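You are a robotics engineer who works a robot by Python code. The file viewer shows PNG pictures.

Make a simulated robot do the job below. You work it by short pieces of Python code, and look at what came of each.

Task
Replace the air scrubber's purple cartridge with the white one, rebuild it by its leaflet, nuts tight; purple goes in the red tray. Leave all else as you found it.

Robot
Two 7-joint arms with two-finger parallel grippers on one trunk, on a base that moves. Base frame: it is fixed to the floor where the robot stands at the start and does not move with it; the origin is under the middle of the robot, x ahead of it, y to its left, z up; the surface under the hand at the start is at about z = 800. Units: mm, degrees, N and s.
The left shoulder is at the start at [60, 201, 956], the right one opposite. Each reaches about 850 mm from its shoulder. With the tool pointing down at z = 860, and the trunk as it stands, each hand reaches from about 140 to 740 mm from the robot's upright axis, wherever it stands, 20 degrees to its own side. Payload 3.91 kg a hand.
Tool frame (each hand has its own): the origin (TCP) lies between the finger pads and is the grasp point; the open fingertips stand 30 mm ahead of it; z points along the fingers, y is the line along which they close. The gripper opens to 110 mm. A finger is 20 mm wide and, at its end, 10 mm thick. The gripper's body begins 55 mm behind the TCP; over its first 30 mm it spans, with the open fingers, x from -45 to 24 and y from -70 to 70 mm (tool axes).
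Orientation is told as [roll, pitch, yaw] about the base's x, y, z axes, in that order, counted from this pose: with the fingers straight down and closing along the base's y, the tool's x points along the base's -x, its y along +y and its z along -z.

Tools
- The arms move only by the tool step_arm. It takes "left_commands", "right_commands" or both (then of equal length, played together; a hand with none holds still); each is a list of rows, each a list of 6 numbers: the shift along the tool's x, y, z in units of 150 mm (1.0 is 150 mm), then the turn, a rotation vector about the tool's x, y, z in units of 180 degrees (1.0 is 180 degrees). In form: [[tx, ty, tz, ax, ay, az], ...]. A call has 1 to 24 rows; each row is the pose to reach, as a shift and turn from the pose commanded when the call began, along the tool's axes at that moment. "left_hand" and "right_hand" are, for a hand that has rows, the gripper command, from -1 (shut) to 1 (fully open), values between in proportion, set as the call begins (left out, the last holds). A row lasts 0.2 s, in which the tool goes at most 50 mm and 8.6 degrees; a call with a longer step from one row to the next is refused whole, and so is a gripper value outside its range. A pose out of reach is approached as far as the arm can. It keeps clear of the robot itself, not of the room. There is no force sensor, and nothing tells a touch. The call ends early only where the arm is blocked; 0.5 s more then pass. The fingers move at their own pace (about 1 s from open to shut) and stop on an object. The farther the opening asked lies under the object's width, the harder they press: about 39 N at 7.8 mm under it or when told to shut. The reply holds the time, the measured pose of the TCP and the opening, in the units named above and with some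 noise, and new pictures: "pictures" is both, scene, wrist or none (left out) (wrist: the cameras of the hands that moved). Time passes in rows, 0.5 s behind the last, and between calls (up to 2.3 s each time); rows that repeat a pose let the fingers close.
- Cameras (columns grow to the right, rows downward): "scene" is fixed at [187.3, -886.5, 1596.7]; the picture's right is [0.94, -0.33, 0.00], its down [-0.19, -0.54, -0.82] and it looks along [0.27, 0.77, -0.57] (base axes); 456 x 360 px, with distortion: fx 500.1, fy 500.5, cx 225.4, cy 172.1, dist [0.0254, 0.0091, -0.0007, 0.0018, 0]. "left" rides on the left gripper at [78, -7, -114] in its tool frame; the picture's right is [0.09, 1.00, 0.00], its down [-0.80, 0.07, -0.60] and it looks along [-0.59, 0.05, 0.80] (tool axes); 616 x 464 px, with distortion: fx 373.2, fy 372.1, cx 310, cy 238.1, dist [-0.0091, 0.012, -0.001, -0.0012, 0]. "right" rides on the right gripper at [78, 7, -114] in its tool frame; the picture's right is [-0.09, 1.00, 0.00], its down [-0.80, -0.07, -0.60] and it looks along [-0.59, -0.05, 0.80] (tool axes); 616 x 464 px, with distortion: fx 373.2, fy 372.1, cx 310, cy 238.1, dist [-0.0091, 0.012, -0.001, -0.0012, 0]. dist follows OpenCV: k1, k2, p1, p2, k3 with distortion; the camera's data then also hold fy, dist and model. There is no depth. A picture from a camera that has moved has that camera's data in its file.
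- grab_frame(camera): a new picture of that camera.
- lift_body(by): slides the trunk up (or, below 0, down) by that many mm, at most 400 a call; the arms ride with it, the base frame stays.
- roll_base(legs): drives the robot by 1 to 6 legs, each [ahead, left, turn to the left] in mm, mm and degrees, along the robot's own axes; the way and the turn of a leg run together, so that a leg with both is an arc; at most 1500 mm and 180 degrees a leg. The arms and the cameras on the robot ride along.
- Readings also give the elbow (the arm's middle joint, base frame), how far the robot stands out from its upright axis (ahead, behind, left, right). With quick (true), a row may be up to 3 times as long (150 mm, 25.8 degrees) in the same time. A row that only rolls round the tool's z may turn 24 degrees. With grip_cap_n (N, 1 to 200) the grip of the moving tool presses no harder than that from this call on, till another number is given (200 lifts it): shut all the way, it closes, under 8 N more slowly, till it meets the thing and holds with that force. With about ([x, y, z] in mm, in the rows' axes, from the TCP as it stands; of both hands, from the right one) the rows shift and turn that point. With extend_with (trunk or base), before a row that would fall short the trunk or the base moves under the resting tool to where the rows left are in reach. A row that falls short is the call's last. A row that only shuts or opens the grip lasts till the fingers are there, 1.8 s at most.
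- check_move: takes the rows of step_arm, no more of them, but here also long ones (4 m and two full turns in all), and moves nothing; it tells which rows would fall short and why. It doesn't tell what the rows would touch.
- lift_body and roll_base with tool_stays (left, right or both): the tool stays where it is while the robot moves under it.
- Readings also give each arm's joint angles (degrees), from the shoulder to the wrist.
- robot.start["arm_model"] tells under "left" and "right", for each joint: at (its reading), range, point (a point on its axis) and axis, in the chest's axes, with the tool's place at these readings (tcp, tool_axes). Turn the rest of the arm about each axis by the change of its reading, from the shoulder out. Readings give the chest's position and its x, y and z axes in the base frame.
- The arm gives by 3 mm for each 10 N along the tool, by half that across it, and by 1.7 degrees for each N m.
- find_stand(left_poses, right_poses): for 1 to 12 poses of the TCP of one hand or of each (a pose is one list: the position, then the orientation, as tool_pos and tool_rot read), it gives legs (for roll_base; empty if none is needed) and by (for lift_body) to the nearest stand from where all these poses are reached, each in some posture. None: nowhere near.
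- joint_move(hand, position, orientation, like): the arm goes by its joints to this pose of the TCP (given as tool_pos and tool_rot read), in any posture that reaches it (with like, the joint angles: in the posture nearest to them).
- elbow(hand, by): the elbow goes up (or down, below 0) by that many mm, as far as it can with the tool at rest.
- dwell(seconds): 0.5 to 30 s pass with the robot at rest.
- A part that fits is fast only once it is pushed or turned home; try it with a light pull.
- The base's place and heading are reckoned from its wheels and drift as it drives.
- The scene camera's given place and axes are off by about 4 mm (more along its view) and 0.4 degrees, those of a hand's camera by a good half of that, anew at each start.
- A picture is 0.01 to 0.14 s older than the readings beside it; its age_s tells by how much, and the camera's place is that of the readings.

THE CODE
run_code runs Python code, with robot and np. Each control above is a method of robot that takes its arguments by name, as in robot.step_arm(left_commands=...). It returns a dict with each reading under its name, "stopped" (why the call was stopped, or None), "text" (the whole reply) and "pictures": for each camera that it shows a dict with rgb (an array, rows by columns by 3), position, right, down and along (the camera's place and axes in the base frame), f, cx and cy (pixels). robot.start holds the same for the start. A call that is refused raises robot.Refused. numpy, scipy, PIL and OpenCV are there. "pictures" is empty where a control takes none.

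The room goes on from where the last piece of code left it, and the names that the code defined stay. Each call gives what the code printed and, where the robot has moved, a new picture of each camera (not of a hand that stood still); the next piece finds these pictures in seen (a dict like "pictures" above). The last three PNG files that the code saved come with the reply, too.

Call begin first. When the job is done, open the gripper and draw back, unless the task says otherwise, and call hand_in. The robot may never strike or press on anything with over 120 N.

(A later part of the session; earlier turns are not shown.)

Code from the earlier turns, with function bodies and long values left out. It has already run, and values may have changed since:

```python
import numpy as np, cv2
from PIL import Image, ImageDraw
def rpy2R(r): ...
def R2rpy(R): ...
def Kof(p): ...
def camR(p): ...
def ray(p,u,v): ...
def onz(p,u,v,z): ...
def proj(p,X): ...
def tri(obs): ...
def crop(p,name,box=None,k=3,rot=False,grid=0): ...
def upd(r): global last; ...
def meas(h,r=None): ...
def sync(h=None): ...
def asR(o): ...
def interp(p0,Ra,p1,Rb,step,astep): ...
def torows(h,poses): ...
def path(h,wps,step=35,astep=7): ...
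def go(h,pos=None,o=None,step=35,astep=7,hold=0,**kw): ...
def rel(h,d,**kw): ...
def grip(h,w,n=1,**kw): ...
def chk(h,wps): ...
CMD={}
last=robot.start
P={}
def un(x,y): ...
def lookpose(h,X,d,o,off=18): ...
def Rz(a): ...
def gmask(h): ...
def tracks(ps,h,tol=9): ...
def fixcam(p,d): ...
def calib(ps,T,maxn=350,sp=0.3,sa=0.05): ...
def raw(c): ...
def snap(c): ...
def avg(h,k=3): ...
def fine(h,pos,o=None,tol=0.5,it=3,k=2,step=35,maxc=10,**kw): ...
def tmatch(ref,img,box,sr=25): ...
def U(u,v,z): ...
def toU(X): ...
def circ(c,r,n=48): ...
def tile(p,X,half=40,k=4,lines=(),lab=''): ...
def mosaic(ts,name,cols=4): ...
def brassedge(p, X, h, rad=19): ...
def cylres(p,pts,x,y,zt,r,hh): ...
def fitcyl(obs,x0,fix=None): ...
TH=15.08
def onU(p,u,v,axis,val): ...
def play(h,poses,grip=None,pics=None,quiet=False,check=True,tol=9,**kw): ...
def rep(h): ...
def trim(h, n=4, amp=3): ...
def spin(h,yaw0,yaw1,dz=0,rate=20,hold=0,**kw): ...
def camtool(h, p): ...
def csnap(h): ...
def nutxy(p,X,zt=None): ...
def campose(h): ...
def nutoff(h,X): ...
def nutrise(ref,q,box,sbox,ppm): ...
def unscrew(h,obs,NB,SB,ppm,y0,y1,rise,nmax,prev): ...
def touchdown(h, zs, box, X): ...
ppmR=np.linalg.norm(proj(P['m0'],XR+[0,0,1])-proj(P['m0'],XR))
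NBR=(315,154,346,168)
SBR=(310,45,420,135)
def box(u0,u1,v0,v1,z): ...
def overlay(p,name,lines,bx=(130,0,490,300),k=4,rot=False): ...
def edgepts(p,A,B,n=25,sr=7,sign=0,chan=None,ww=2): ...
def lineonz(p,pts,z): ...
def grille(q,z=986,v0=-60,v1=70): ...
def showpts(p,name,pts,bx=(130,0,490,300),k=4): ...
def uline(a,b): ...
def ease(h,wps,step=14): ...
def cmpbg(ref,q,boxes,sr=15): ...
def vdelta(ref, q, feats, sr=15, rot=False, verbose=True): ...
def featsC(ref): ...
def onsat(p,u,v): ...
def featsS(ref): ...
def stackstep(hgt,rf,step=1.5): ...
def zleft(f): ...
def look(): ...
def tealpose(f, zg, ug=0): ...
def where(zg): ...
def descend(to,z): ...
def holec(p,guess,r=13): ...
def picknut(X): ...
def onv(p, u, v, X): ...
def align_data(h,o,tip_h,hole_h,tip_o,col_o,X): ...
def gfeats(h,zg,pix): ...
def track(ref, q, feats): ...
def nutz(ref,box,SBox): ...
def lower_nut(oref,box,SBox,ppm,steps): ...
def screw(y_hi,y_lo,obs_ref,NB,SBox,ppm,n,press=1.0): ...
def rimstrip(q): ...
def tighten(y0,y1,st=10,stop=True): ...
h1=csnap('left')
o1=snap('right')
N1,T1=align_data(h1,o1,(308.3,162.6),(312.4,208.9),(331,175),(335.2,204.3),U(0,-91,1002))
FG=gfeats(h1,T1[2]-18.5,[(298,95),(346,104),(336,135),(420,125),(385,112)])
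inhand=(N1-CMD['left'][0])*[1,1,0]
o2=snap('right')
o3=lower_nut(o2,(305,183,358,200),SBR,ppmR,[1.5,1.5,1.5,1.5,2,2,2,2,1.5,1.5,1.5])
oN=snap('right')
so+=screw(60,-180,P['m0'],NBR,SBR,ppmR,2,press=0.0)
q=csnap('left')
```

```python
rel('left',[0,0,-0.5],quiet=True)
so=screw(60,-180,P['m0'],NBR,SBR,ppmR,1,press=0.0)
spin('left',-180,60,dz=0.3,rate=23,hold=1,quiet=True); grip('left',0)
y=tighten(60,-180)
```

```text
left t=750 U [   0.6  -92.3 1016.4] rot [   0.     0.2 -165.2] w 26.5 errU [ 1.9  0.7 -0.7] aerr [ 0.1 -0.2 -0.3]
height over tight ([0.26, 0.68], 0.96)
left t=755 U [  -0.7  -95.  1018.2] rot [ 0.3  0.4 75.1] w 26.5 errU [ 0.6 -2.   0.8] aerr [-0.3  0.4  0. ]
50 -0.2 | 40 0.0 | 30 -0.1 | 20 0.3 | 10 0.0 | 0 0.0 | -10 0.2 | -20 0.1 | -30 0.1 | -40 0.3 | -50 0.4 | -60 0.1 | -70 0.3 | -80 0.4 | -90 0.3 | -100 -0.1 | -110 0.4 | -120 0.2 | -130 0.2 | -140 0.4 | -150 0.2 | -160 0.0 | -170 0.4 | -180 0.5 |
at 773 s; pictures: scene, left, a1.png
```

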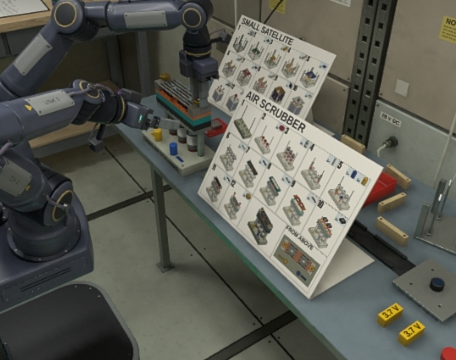

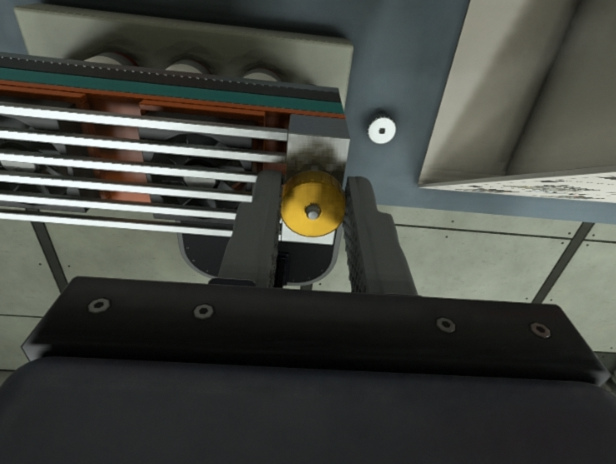

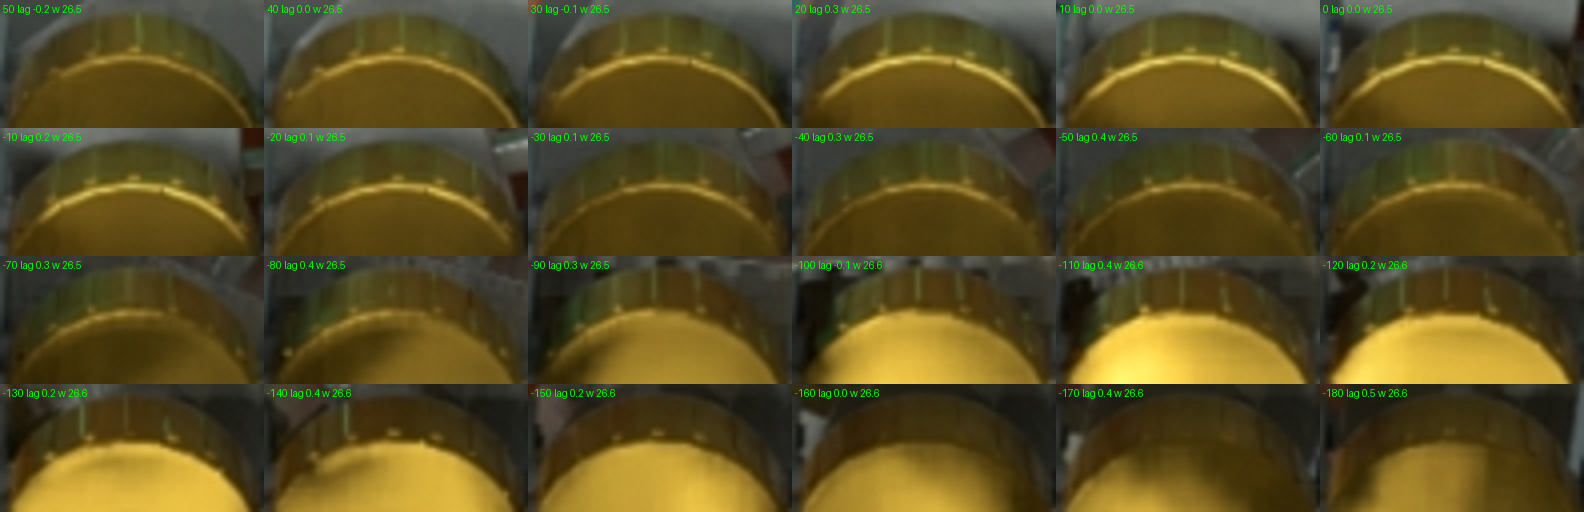

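```python
grip('left',42,quiet=True); o=snap('right'); print('height over tight',nutrise(P['m0'],o,NBR,SBR,ppmR))
spin('left',-180,60,dz=0.3,rate=23,hold=1,quiet=True); grip('left',0)
y=tighten(60,-60)
```

```text
height over tight ([-0.07, 0.12], 0.95)
left t=779 U [   0.5  -92.3 1019.1] rot [ 0.2  0.  75.4] w 25.9 errU [1.8 0.7 2. ] aerr [0.1 0.2 0.3]
50 0.4 | 40 0.2 | 30 0.1 | 20 0.2 | 10 0.5 | 0 0.1 | -10 0.2 | -20 0.1 | -30 0.4 | -40 0.2 | -50 0.0 | -60 0.3 |
at 788 s; pictures: scene, left, a1.png
```

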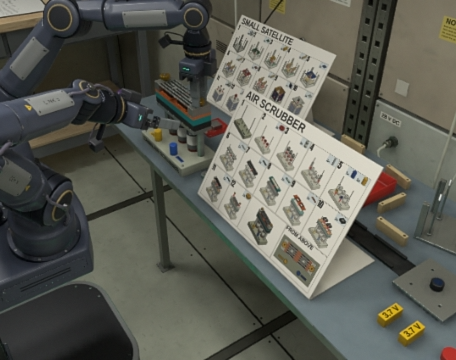

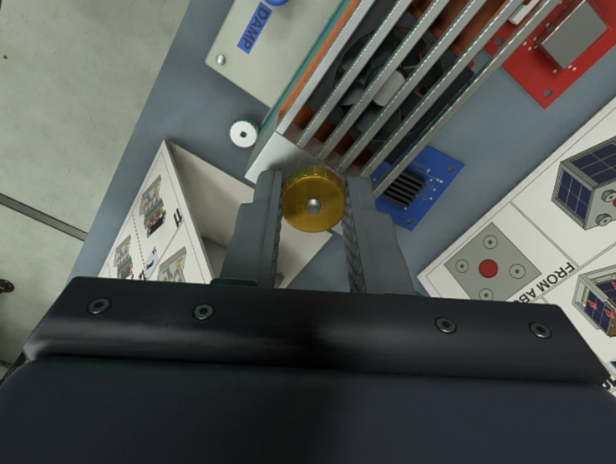

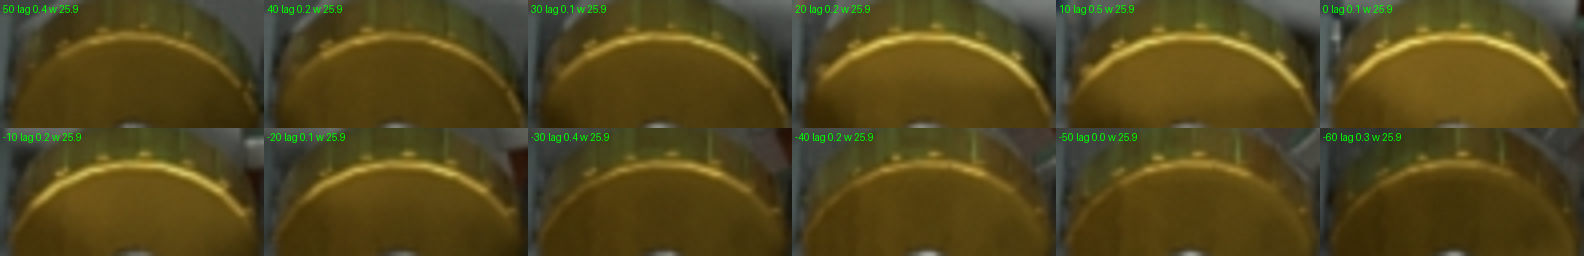

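```python
y=tighten(-60,-150)
```

```text
-70 0.1 | -80 0.4 | -90 0.3 | -100 0.1 | -110 0.1 | -120 0.1 | -130 1.1 | -140 0.6 | -150 0.0 |
at 795 s; pictures: scene, left, a1.png
```

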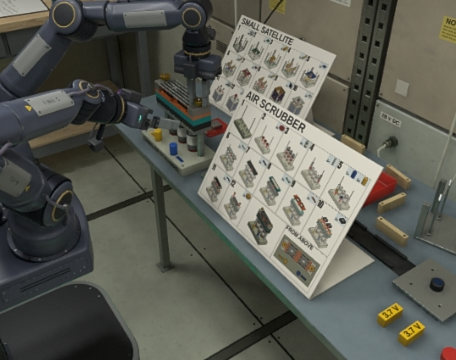

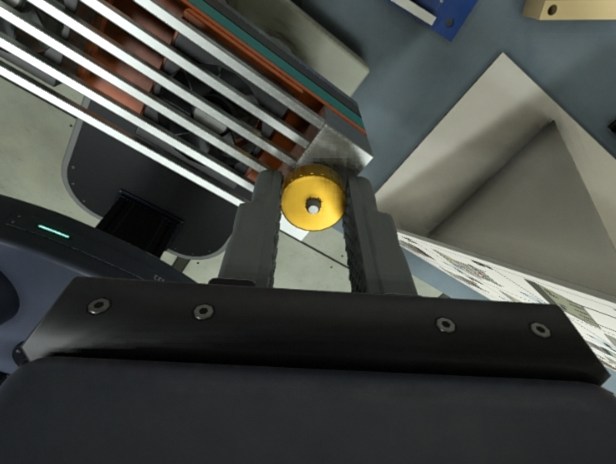

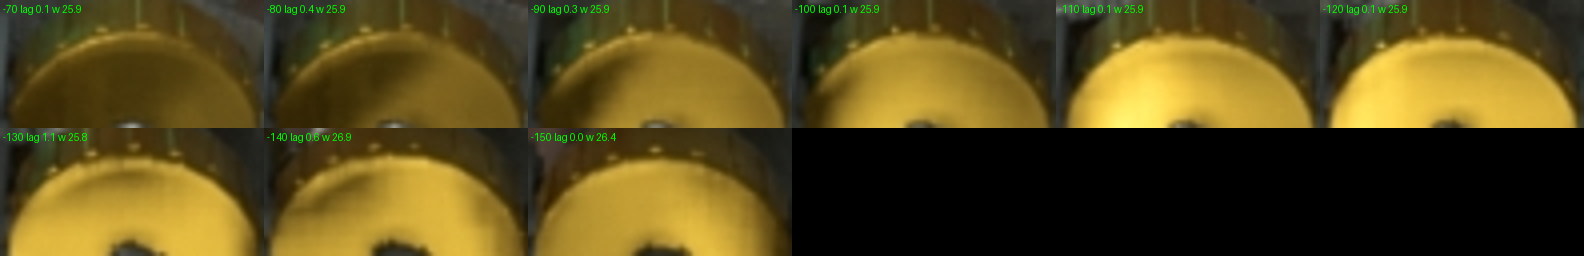

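```python
grip('left',44,quiet=True)
spin('left',-150,30,dz=-0.8,rate=23,hold=1,quiet=True); o=snap('right'); print('height vs original',nutrise(P['m0'],o,NBR,SBR,ppmR))
grip('left',0); y=tighten(30,-18,st=8,stop=False); A=np.array(Image.open('a1.png')); print()
grip('left',44,n=2,quiet=True); rel('left',[0,0,45],step=10,quiet=True)
go('left',U(-0.3,91.2,1060),[0,0,TH+30],quiet=True); go('left',U(-0.3,91.2,1030),step=10,hold=1,quiet=True)
d,e,q=nutoff('left',U(0,91,999)); print(toU(U(0,0,0)+d),e)
go('left',U(-0.3,91.2,1016.5)+0.6*d,step=5,hold=1); qq=csnap('left')
crop(qq,'a2.png',(250,150,375,260),5,grid=10)
Image.fromarray(A).save('a1.png')
```

```text
height vs original ([-0.18, -0.14], 0.89)
left t=799 U [   0.7  -92.7 1017.5] rot [-0.2  0.2 44.9] w 26.2 errU [2.  0.3 1.8] aerr [-0.3  0.  -0.2]
22 0.3 | 14 0.9 | 6 0.6 | -2 0.1 | -10 0.0 | -18 0.8 | 
[-2.4  0.3  0. ] 1.2418883080947225
left t=810 U [   0.1   89.6 1017.8] rot [-0.1  0.3 44.9] w 44.1 errU [ 1.8 -1.8  1.3] aerr [-0.3  0.1 -0.2]
at 810 s; pictures: scene, left, a2.png, a1.png
```

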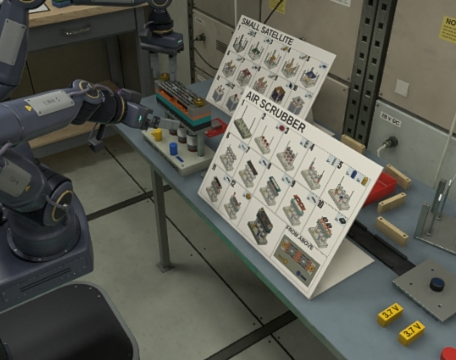

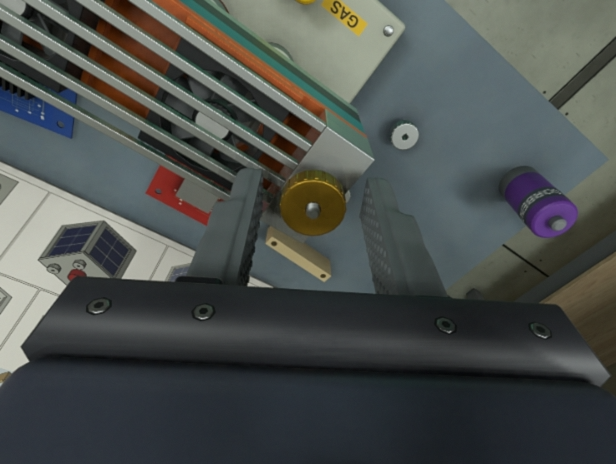

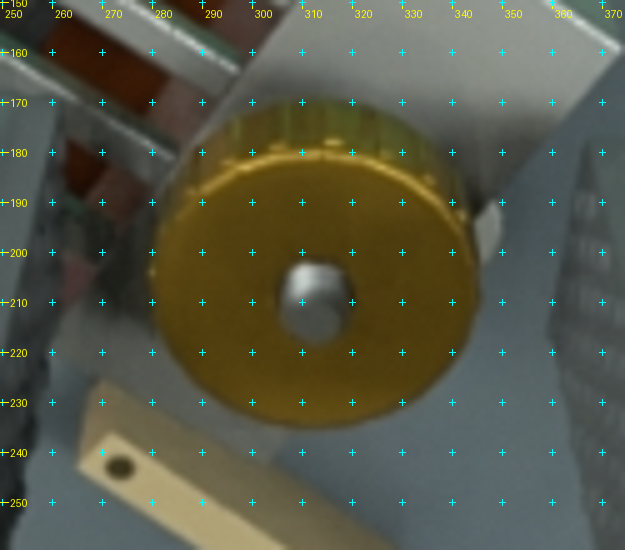

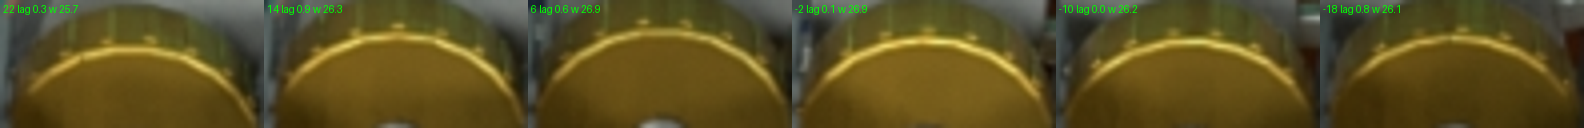

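```python
grip('left',0); y=tighten(30,-18,st=8,stop=False); print()
grip('left',50,n=2,quiet=True); rel('left',[0,0,55],step=10)
```

```text
left t=812 U [  -0.1   89.4 1017.8] rot [-0.1  0.  45. ] w 26.0 errU [ 1.6 -1.9  1.3] aerr [-0.1 -0.1 -0.1]
22 1.1 | 14 0.6 | 6 0.5 | -2 -0.4 | -10 0.6 | -18 1.0 | 
left t=818 U [  -2.4   92.  1074.5] rot [-0.1  0.2 -3.2] w 49.9 errU [-0.6  0.6  3.1] aerr [-0.1  0.2 -0.3]
at 819 s; pictures: scene, left, a1.png
```

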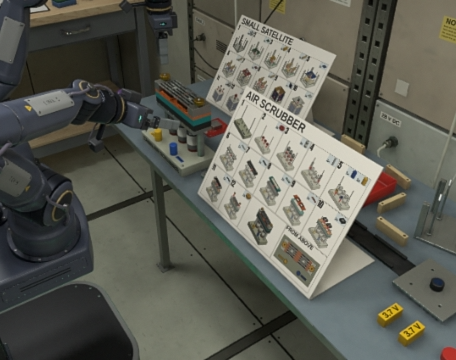

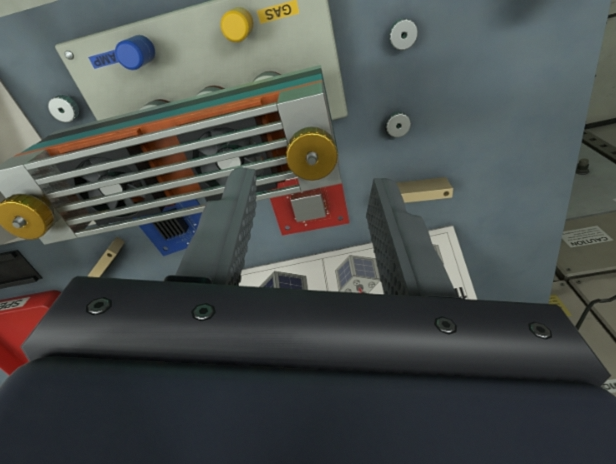

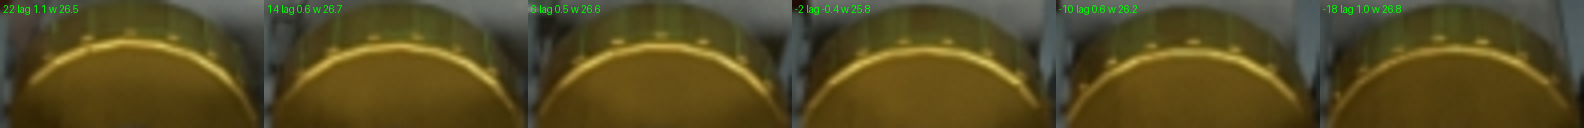

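```python
P['done_front']=snap('right')
go('right',U(-200,-240,1100),[0,-10,TH+15],quiet=True); go('right',U(-230,-300,1100),[0,0,TH])
grip('left',60,quiet=True)
go('left',U(-44,314.5,1060),[0,0,TH],quiet=True); go('left',U(-44,314.5,930),hold=2); q=csnap('left')
ax=np.r_[CMD['left'][0][:2],877]
mosaic([tile(q,ax,half=70,k=5,lines=[circ(ax-[0,0,10],19),circ(ax,5)])],'a1.png',1)
```

```text
right t=822 U [-231.6 -299.5 1100.4] rot [-0.4  0.  15. ] w 110.1 errU [-1.6  0.5  0.4] aerr [-0.4 -0.1 -0.1]
left t=826 U [-43.3 314.1 929.8] rot [-0.3  0.2 15. ] w 59.4 errU [ 0.7 -0.4 -0.2] aerr [-0.3  0.1 -0.1]
at 826 s; pictures: scene, right, left, a1.png
```

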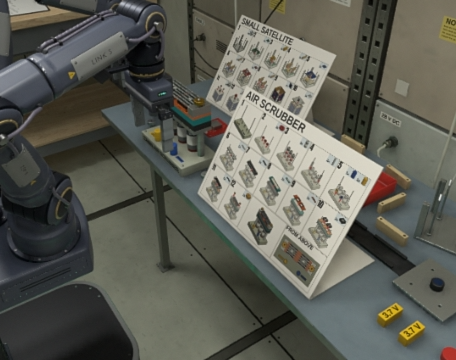

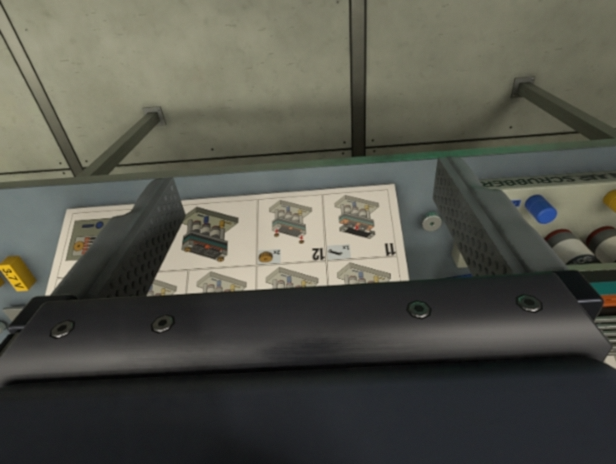

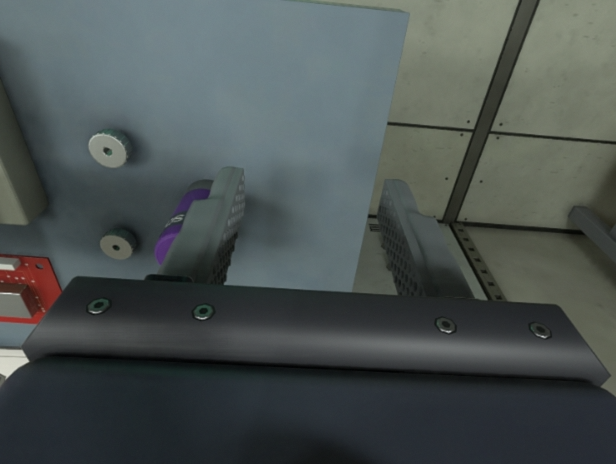

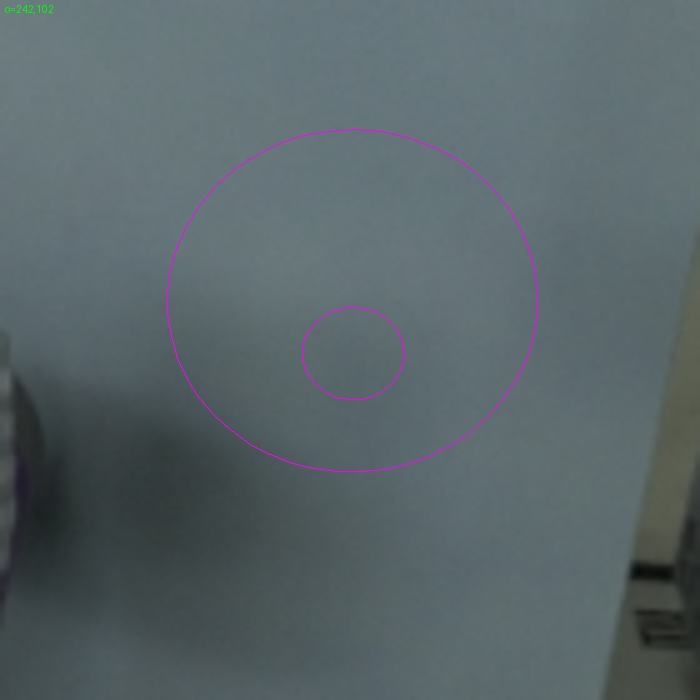

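```python
print('at t=810',toU(onz(qq,558,224,877)),'base',toU(onz(qq,518,185,800)))
print(last['left_joint angles'],toU(last['left_elbow']))
go('left',U(-44,314.5,990),hold=1); grip('left',110,n=2); qa=snap('left')
crop(qa,'a1.png',(60,0,460,300),3.5,grid=20); crop(q,'a2.png',(80,110,300,300),5,grid=20);
```

```text
at t=810 [-44.8 309.8 877. ] base [-42.8 315.4 800. ]
[-4.4, 21.6, -13.8, 89.8, -16.0, 67.1, -2.3] [-331.8  298.3 1256.8]
left t=827 U [-43.2 313.4 989.6] rot [-0.3  0.1 15. ] w 59.4 errU [ 0.8 -1.1 -0.4] aerr [-0.3  0.  -0.1]
left t=828 U [-42.9 313.6 989.1] rot [-0.2  0.1 15. ] w 109.6 errU [ 1.1 -0.9 -0.9] aerr [-0.2  0.  -0.1]
at 828 s; pictures: scene, left, a1.png, a2.png
```

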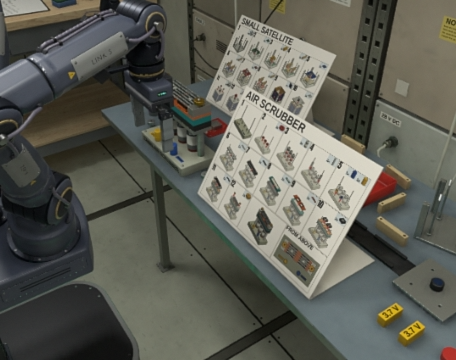

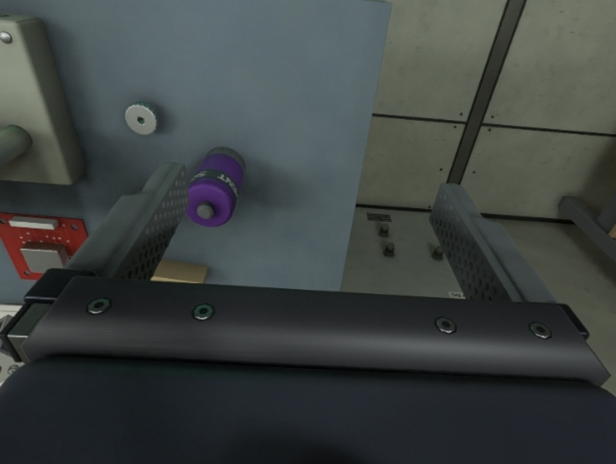

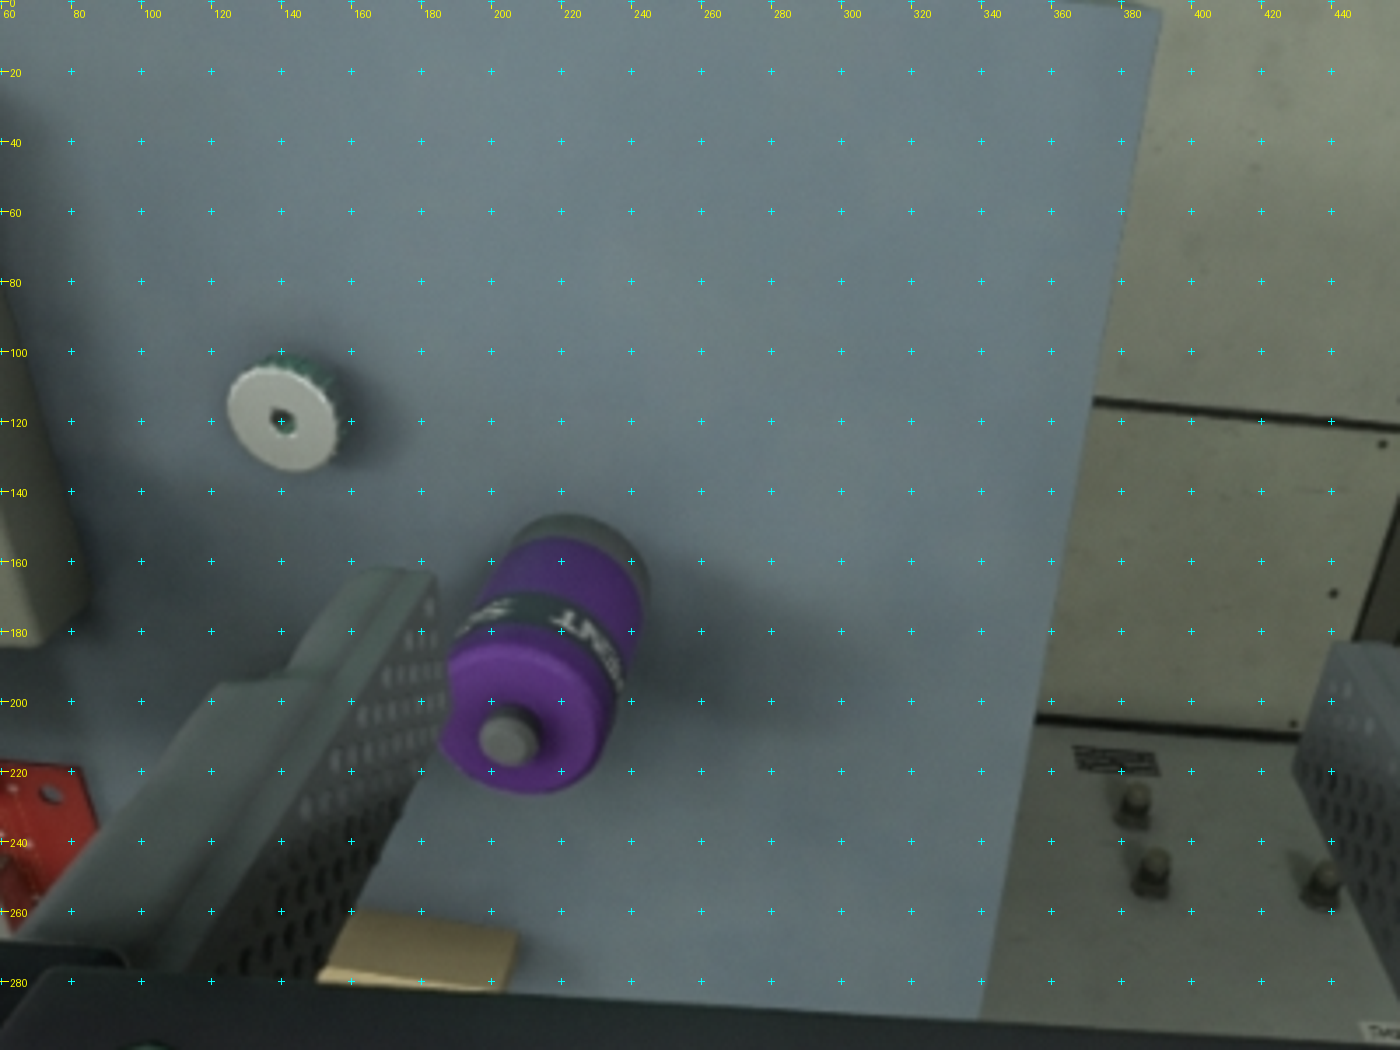

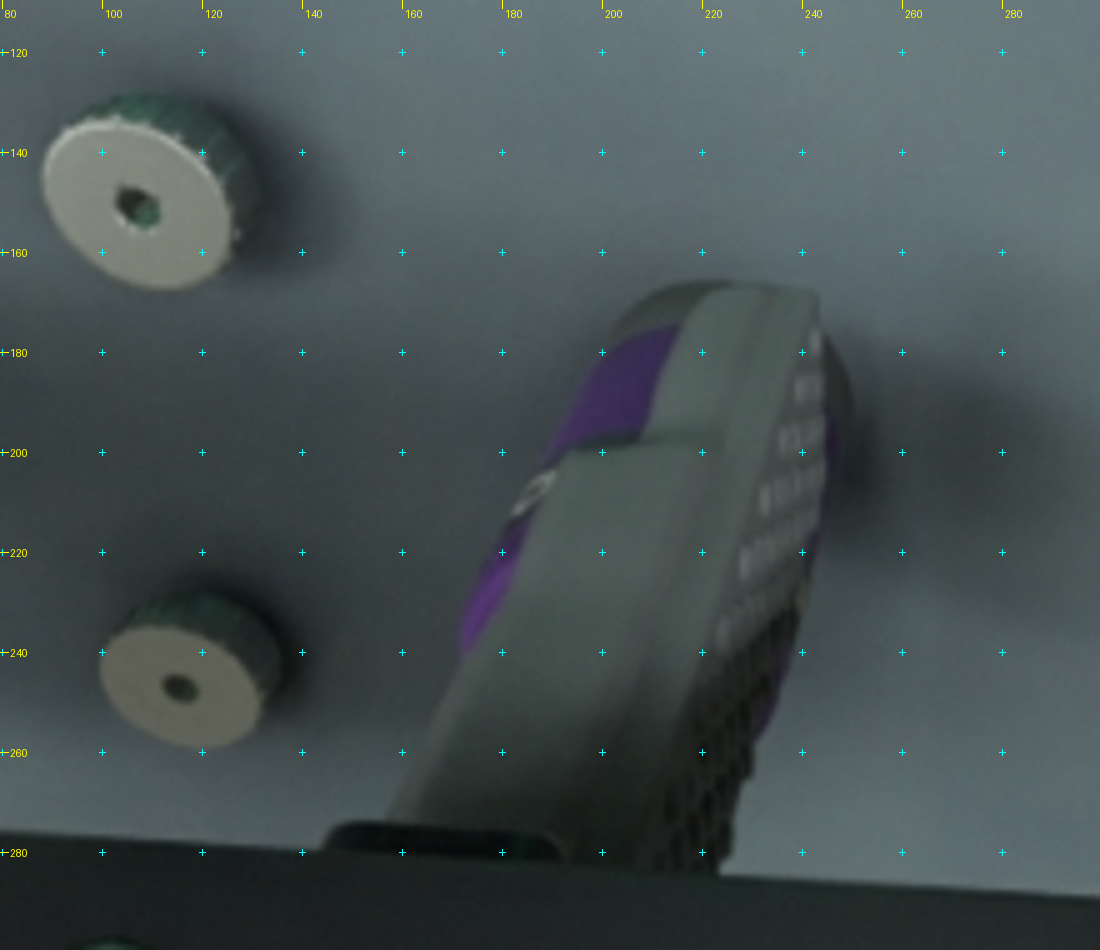

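```python
Xp=onz(qa,204.8,211,877); print('top',toU(Xp),'base front edge',toU(onz(qa,222,146.5,800)),'earlier base edge',toU(onz(q,222,165.5,800)))
print('silver nuts',toU(onz(qa,140.5,119.7,818)),toU(onz(q,107,151,818)),toU(onz(q,115.5,247,818)))
upd(robot.dwell(seconds=2)); qb=snap('left'); print(tmatch(qa['rgb'],qb['rgb'],(190,145,248,228),20))
go('left',np.r_[Xp[:2],960],hold=2); q=csnap('left'); ax=np.r_[CMD['left'][0][:2],877]
mosaic([tile(q,ax,half=70,k=5,lines=[circ(ax-[0,0,10],19),circ(ax,5),circ(ax-[0,0,77],19)])],'a1.png',1)
```

```text
top [ 24.2 242.1 877. ] base front edge [  7.2 240.4 800. ] earlier base edge [ -6.4 254.2 800. ]
silver nuts [-17.2 182.8 818. ] [-19.1 185.3 818. ] [ 59.9 173.4 818. ]
(array([ 0.1, -0. ]), np.float32(0.99661344))
left t=832 U [ 25.7 241.  958.7] rot [-0.2  0.2 15. ] w 109.6 errU [ 1.5 -1.  -1.3] aerr [-0.2  0.1 -0.1]
at 832 s; pictures: scene, left, a1.png
```

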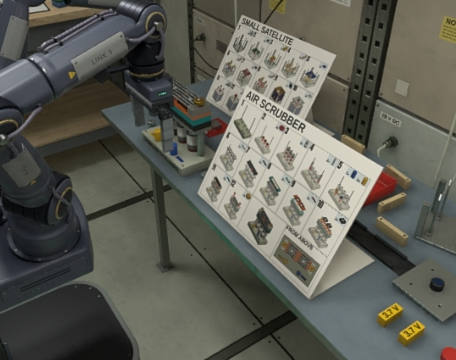

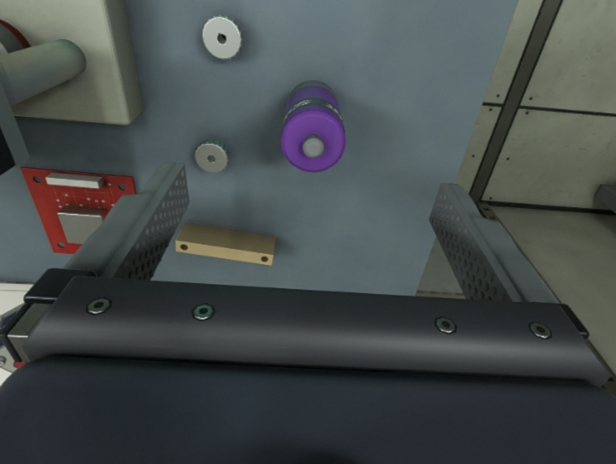

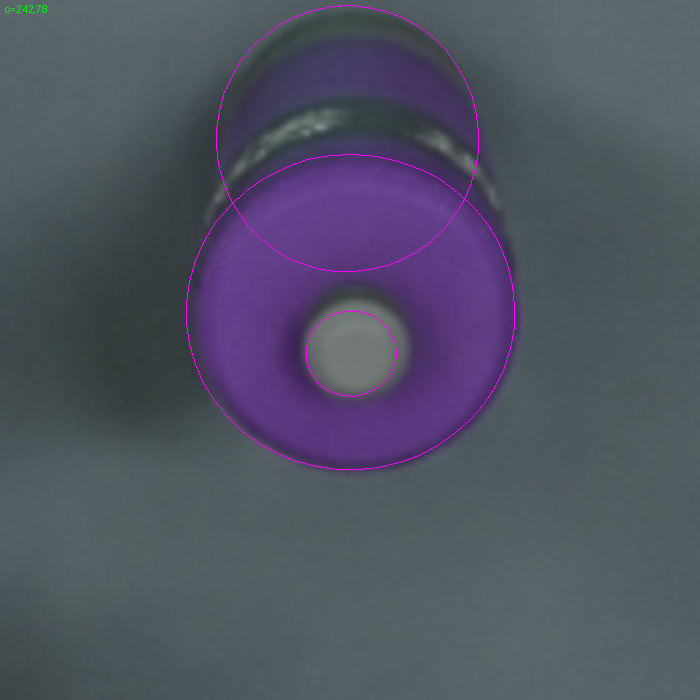

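```python
grip('left',66,quiet=True)
go('left',np.r_[Xp[:2],915],step=20,hold=1,quiet=True); q=csnap('left')
def purplec(p):
    a=p['rgb'].astype(float); m=(a[...,2]>1.45*a[...,1])&(a[...,0]>1.15*a[...,1])&(a[...,2]>45); m[290:]=0; ys,xs=np.nonzero(m); return xs.mean(),np.percentile(ys,99.5),len(xs)
pc_=purplec(q); exp=proj(q,np.r_[Xp[:2],868]-CMD['left'][1][:,0]*18)[0]; print(pc_,exp)
if abs(pc_[0]-exp[0])<8 and abs(pc_[1]-exp[1])<10:
    go('left',np.r_[Xp[:2],862],step=12,hold=1); grip('left',0,n=2,grip_cap_n=30); P['pheld']=csnap('left')
    rel('left',[0,0,40],step=10,quiet=True); go('left',U(-20,260,1080),quiet=True); go('left',U(-190,230,1090),[0,0,TH])
```

```text
(np.float64(313.9617595048629), np.float64(209.0), 4524) [309.1 209.8]
left t=835 U [ 24.6 240.3 864.5] rot [-0.5  0.1 14.9] w 66.1 errU [ 0.4 -1.8  2.5] aerr [-0.5 -0.  -0.2]
left t=837 U [ 26.2 240.1 865.4] rot [-0.2  0.2 14.9] w 37.1 errU [ 2.  -2.   3.4] aerr [-0.2  0.1 -0.2]
left t=842 U [-189.7  231.4 1092.6] rot [-0.2  0.1 14.9] w 37.1 errU [0.3 1.4 2.6] aerr [-0.2  0.  -0.2]
at 842 s; pictures: scene, left
```

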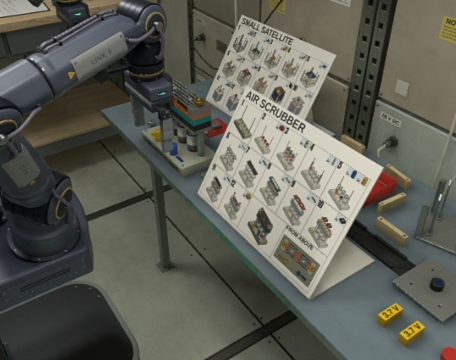

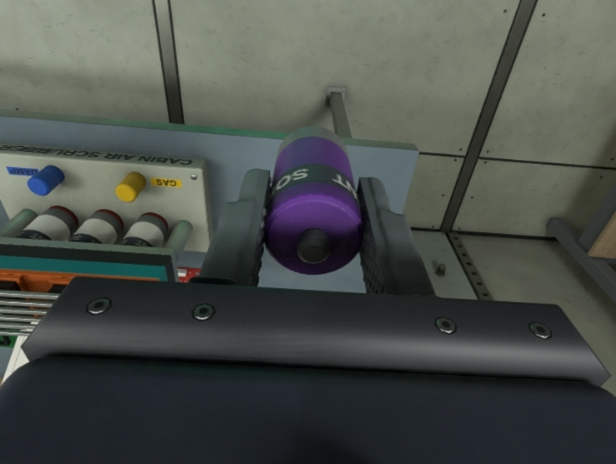

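```python
r=upd(robot.lift_body(by=170)); print(r['stopped'],r['chest position'],r['trunk travel left (down, up)'])
r=upd(robot.roll_base(legs=[[0,-570,0]])); sync(); print(r['text'])
rep('left'); rep('right'); print(toU(np.r_[r['robot x, y, heading'][:2],0]))
```

```text
None [-11.7, 194.2, 1131.7] [-570.0, 20.0]
clock: 847.5
left_tool_pos: [388.5, -43.5, 1266.1]
left_tool_rot: [-0.1, 0.0, 15.9]
left_width: 37.1
left_joint angles: [-23.5, -5.3, -4.5, 96.3, -19.2, 95.5, 18.3]
left_elbow: [76.5, -30.3, 1438.5]
right_tool_pos: [494.6, -565.5, 1271.9]
right_tool_rot: [0.2, 0.1, 16.2]
right_width: 110.1
right_joint angles: [-42.3, -16.7, -25.3, 98.4, -26.6, 102.2, 13.7]
right_elbow: [231.7, -716.1, 1406.5]
trunk travel left (down, up): [-570.0, 20.0]
robot x, y, heading: [139.0, -355.9, 15.8]
stands out: [374.0, 287.0, 400.0, 447.0]
chest position: [139.4, -354.0, 1129.2]
chest axes: [[0.9611, 0.2761, -0.0007], [-0.2761, 0.9611, 0.0003], [0.0008, -0.0001, 1.0]]
left t=848 U [-190.7 -329.8 1266.1] rot [-0.1  0.  15.9] w 37.1 errU [0. 0. 0.] aerr [0. 0. 0.]
right t=848 U [-224.  -861.5 1271.9] rot [ 0.2  0.1 16.2] w 110.1 errU [0. 0. 0.] aerr [0. 0. 0.]
[-512.9 -566.6    0. ]
at 847 s; pictures: scene, right, left
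```

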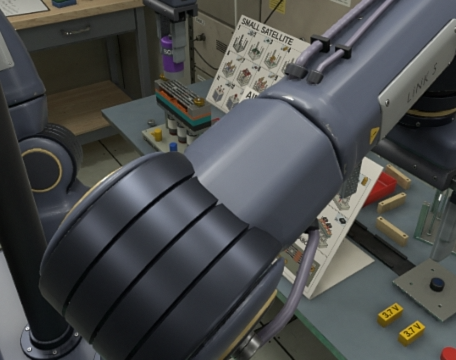

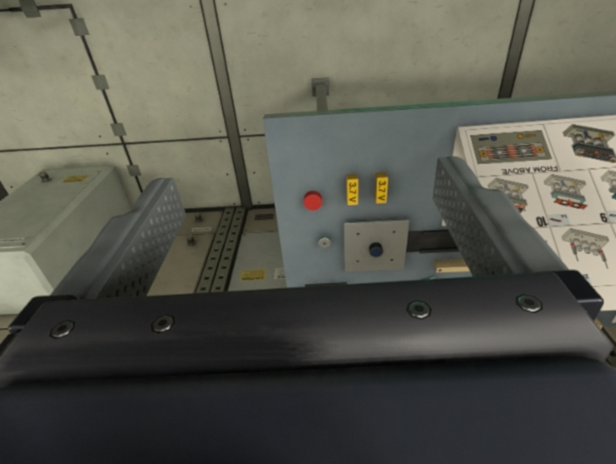

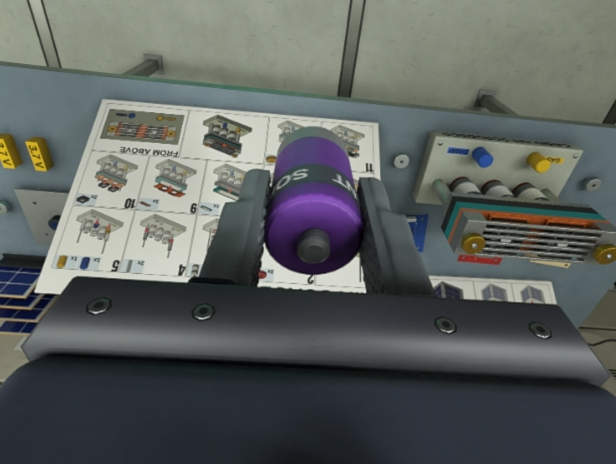

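```python
r=upd(robot.roll_base(legs=[[140,0,0]])); sync(); print(r['stopped'],toU(np.r_[r['robot x, y, heading'][:2],0]),r['robot x, y, heading'])
go('right',U(130,-640,1230),[0,0,TH+60],hold=2); t1=snap('right'); print(toU(last['right_elbow']))
go('left',U(170,-300,1230),[0,0,TH],hold=2); t2=snap('left'); print(toU(last['left_elbow']),last['left_joint angles'])
crop(t1,'a1.png',(0,0,616,300),2.5,grid=40); crop(t2,'a2.png',(0,0,616,300),2.5,grid=40);
```

```text
None [-362.4 -562.1    0. ] [283.1, -312.4, 15.7]
right t=852 U [ 128.2 -641.7 1229.6] rot [ 0.2 -0.1 75.3] w 110.1 errU [-1.8 -1.7 -0.4] aerr [0.1 0.2 0.2]
[-160.9 -761.3 1433.5]
left t=854 U [ 168.9 -297.8 1231.8] rot [-0.1 -0.2 15.4] w 37.1 errU [-1.1  2.2  1.8] aerr [-0.  -0.2  0.3]
[-146.1 -288.4 1412.3] [-11.6, 29.4, -9.6, 58.4, -15.3, 93.2, 2.0]
at 854 s; pictures: scene, right, left, a1.png, a2.png
```

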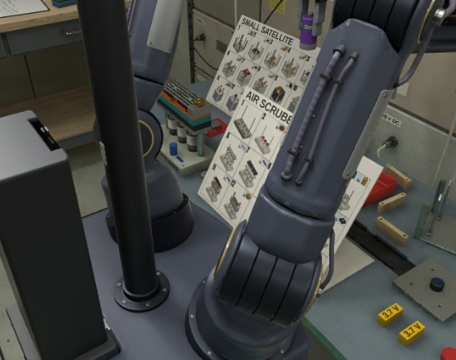

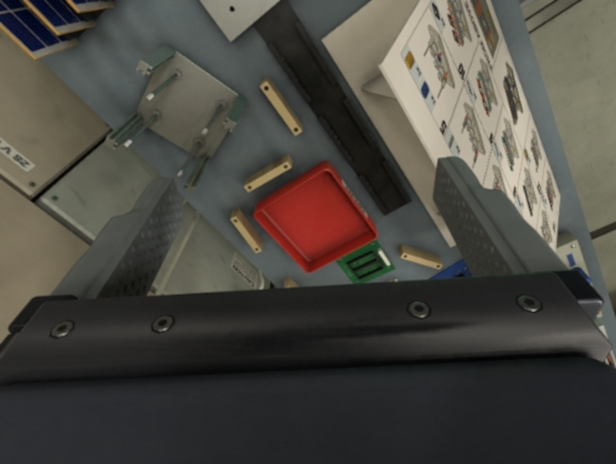

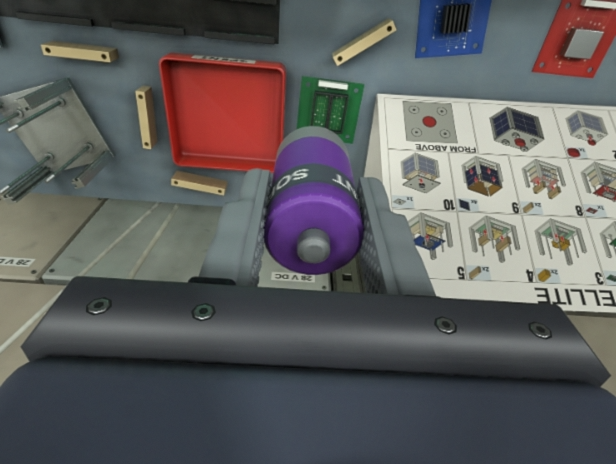

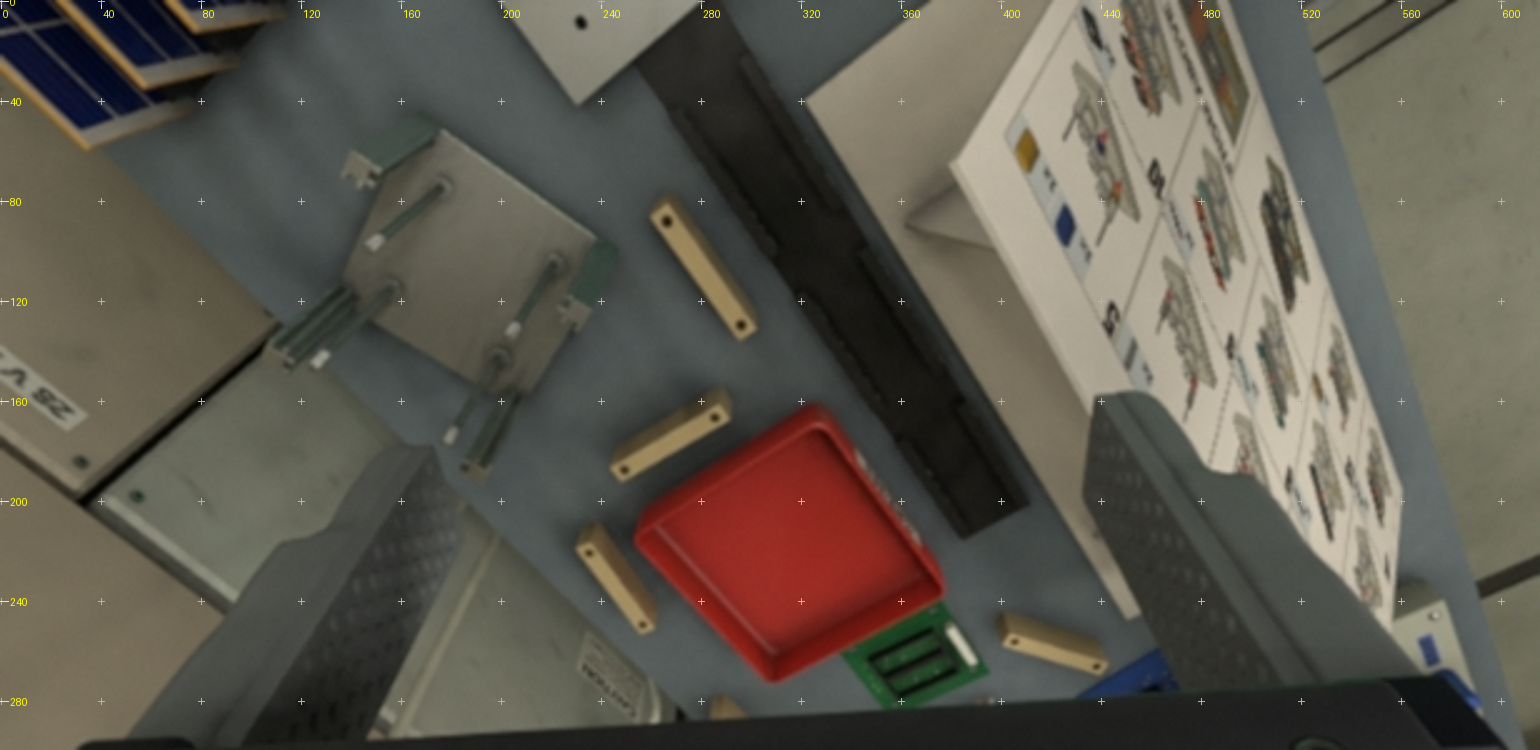

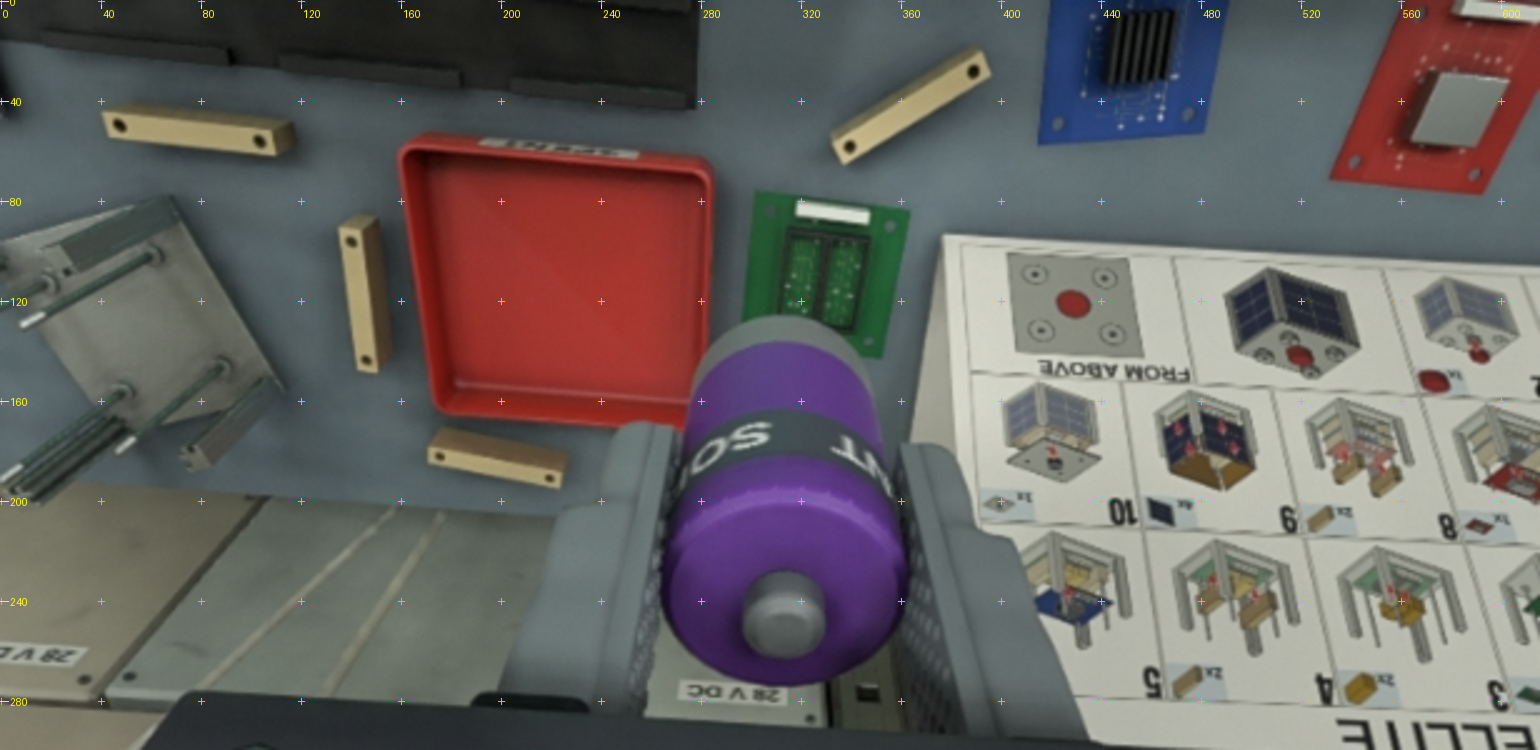

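```python
cs=[]
for a,b in [((328,170),(162,59)),((376,236),(283,69)),((256,214),(176,162))]:
    X_,e=tri([(t1,*a),(t2,*b)]); cs.append(X_); print(toU(X_),e)
TC=(cs[1]+cs[2])/2; print('centre',toU(TC))
go('right',U(60,-780,1200),[0,-25,TH+70],hold=2); t3=snap('right')
# top edge of the leaflet: the top right corner seen from t1, on the leaflet's slope
for zt_ in (1050,1070,1090): print(toU(onz(t1,380,66,zt_)))
tu,tv,_=toU(TC)
chk('left',[(U(tu,tv,1200),[0,0,TH]),(U(tu,tv,1000),[0,0,TH]),(U(tu,tv,865),[0,0,TH])])
go('left',U(tu,tv,1200),hold=1); go('left',U(tu,tv,1040),step=25,hold=2); print(toU(last['left_elbow']),last['left_joint angles'],last['chest position'])
t4=snap('right'); crop(t4,'a1.png',(0,0,616,300),2.5,grid=40);
```

```text
[ 201.8 -482.7  834.4] [[0.4, -0.3], [0.0, 0.7]]
[ 201.4 -331.   831.9] [[0.9, -0.6], [-0.1, 1.5]]
[ 342.2 -482.8  833.7] [[0.1, -0.1], [-0.0, 0.2]]
centre [ 271.8 -406.9  832.8]
right t=856 U [  58.4 -778.2 1201. ] rot [ -0.1 -25.3  85.3] w 110.1 errU [-1.6  1.8  1. ] aerr [ 0.3 -0.1  0.2]
[  73.9 -625.5 1050. ]
[  74.3 -630.9 1070. ]
[  74.8 -636.3 1090. ]
every row is in reach
left t=858 U [ 273.1 -407.4 1201. ] rot [-0.1 -0.2 15.4] w 37.1 errU [ 1.3 -0.5  1. ] aerr [-0.  -0.2  0.3]
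left t=860 U [ 270.5 -407.3 1040.5] rot [-0.1 -0.2 15.4] w 37.1 errU [-1.3 -0.4  0.5] aerr [-0.  -0.2  0.3]
[ -31.4 -348.7 1318.5] [-12.3, 57.1, -8.1, 50.3, -13.4, 75.7, 10.8] [283.6, -313.6, 1129.5]
at 860 s; pictures: scene, right, left, a1.png
```

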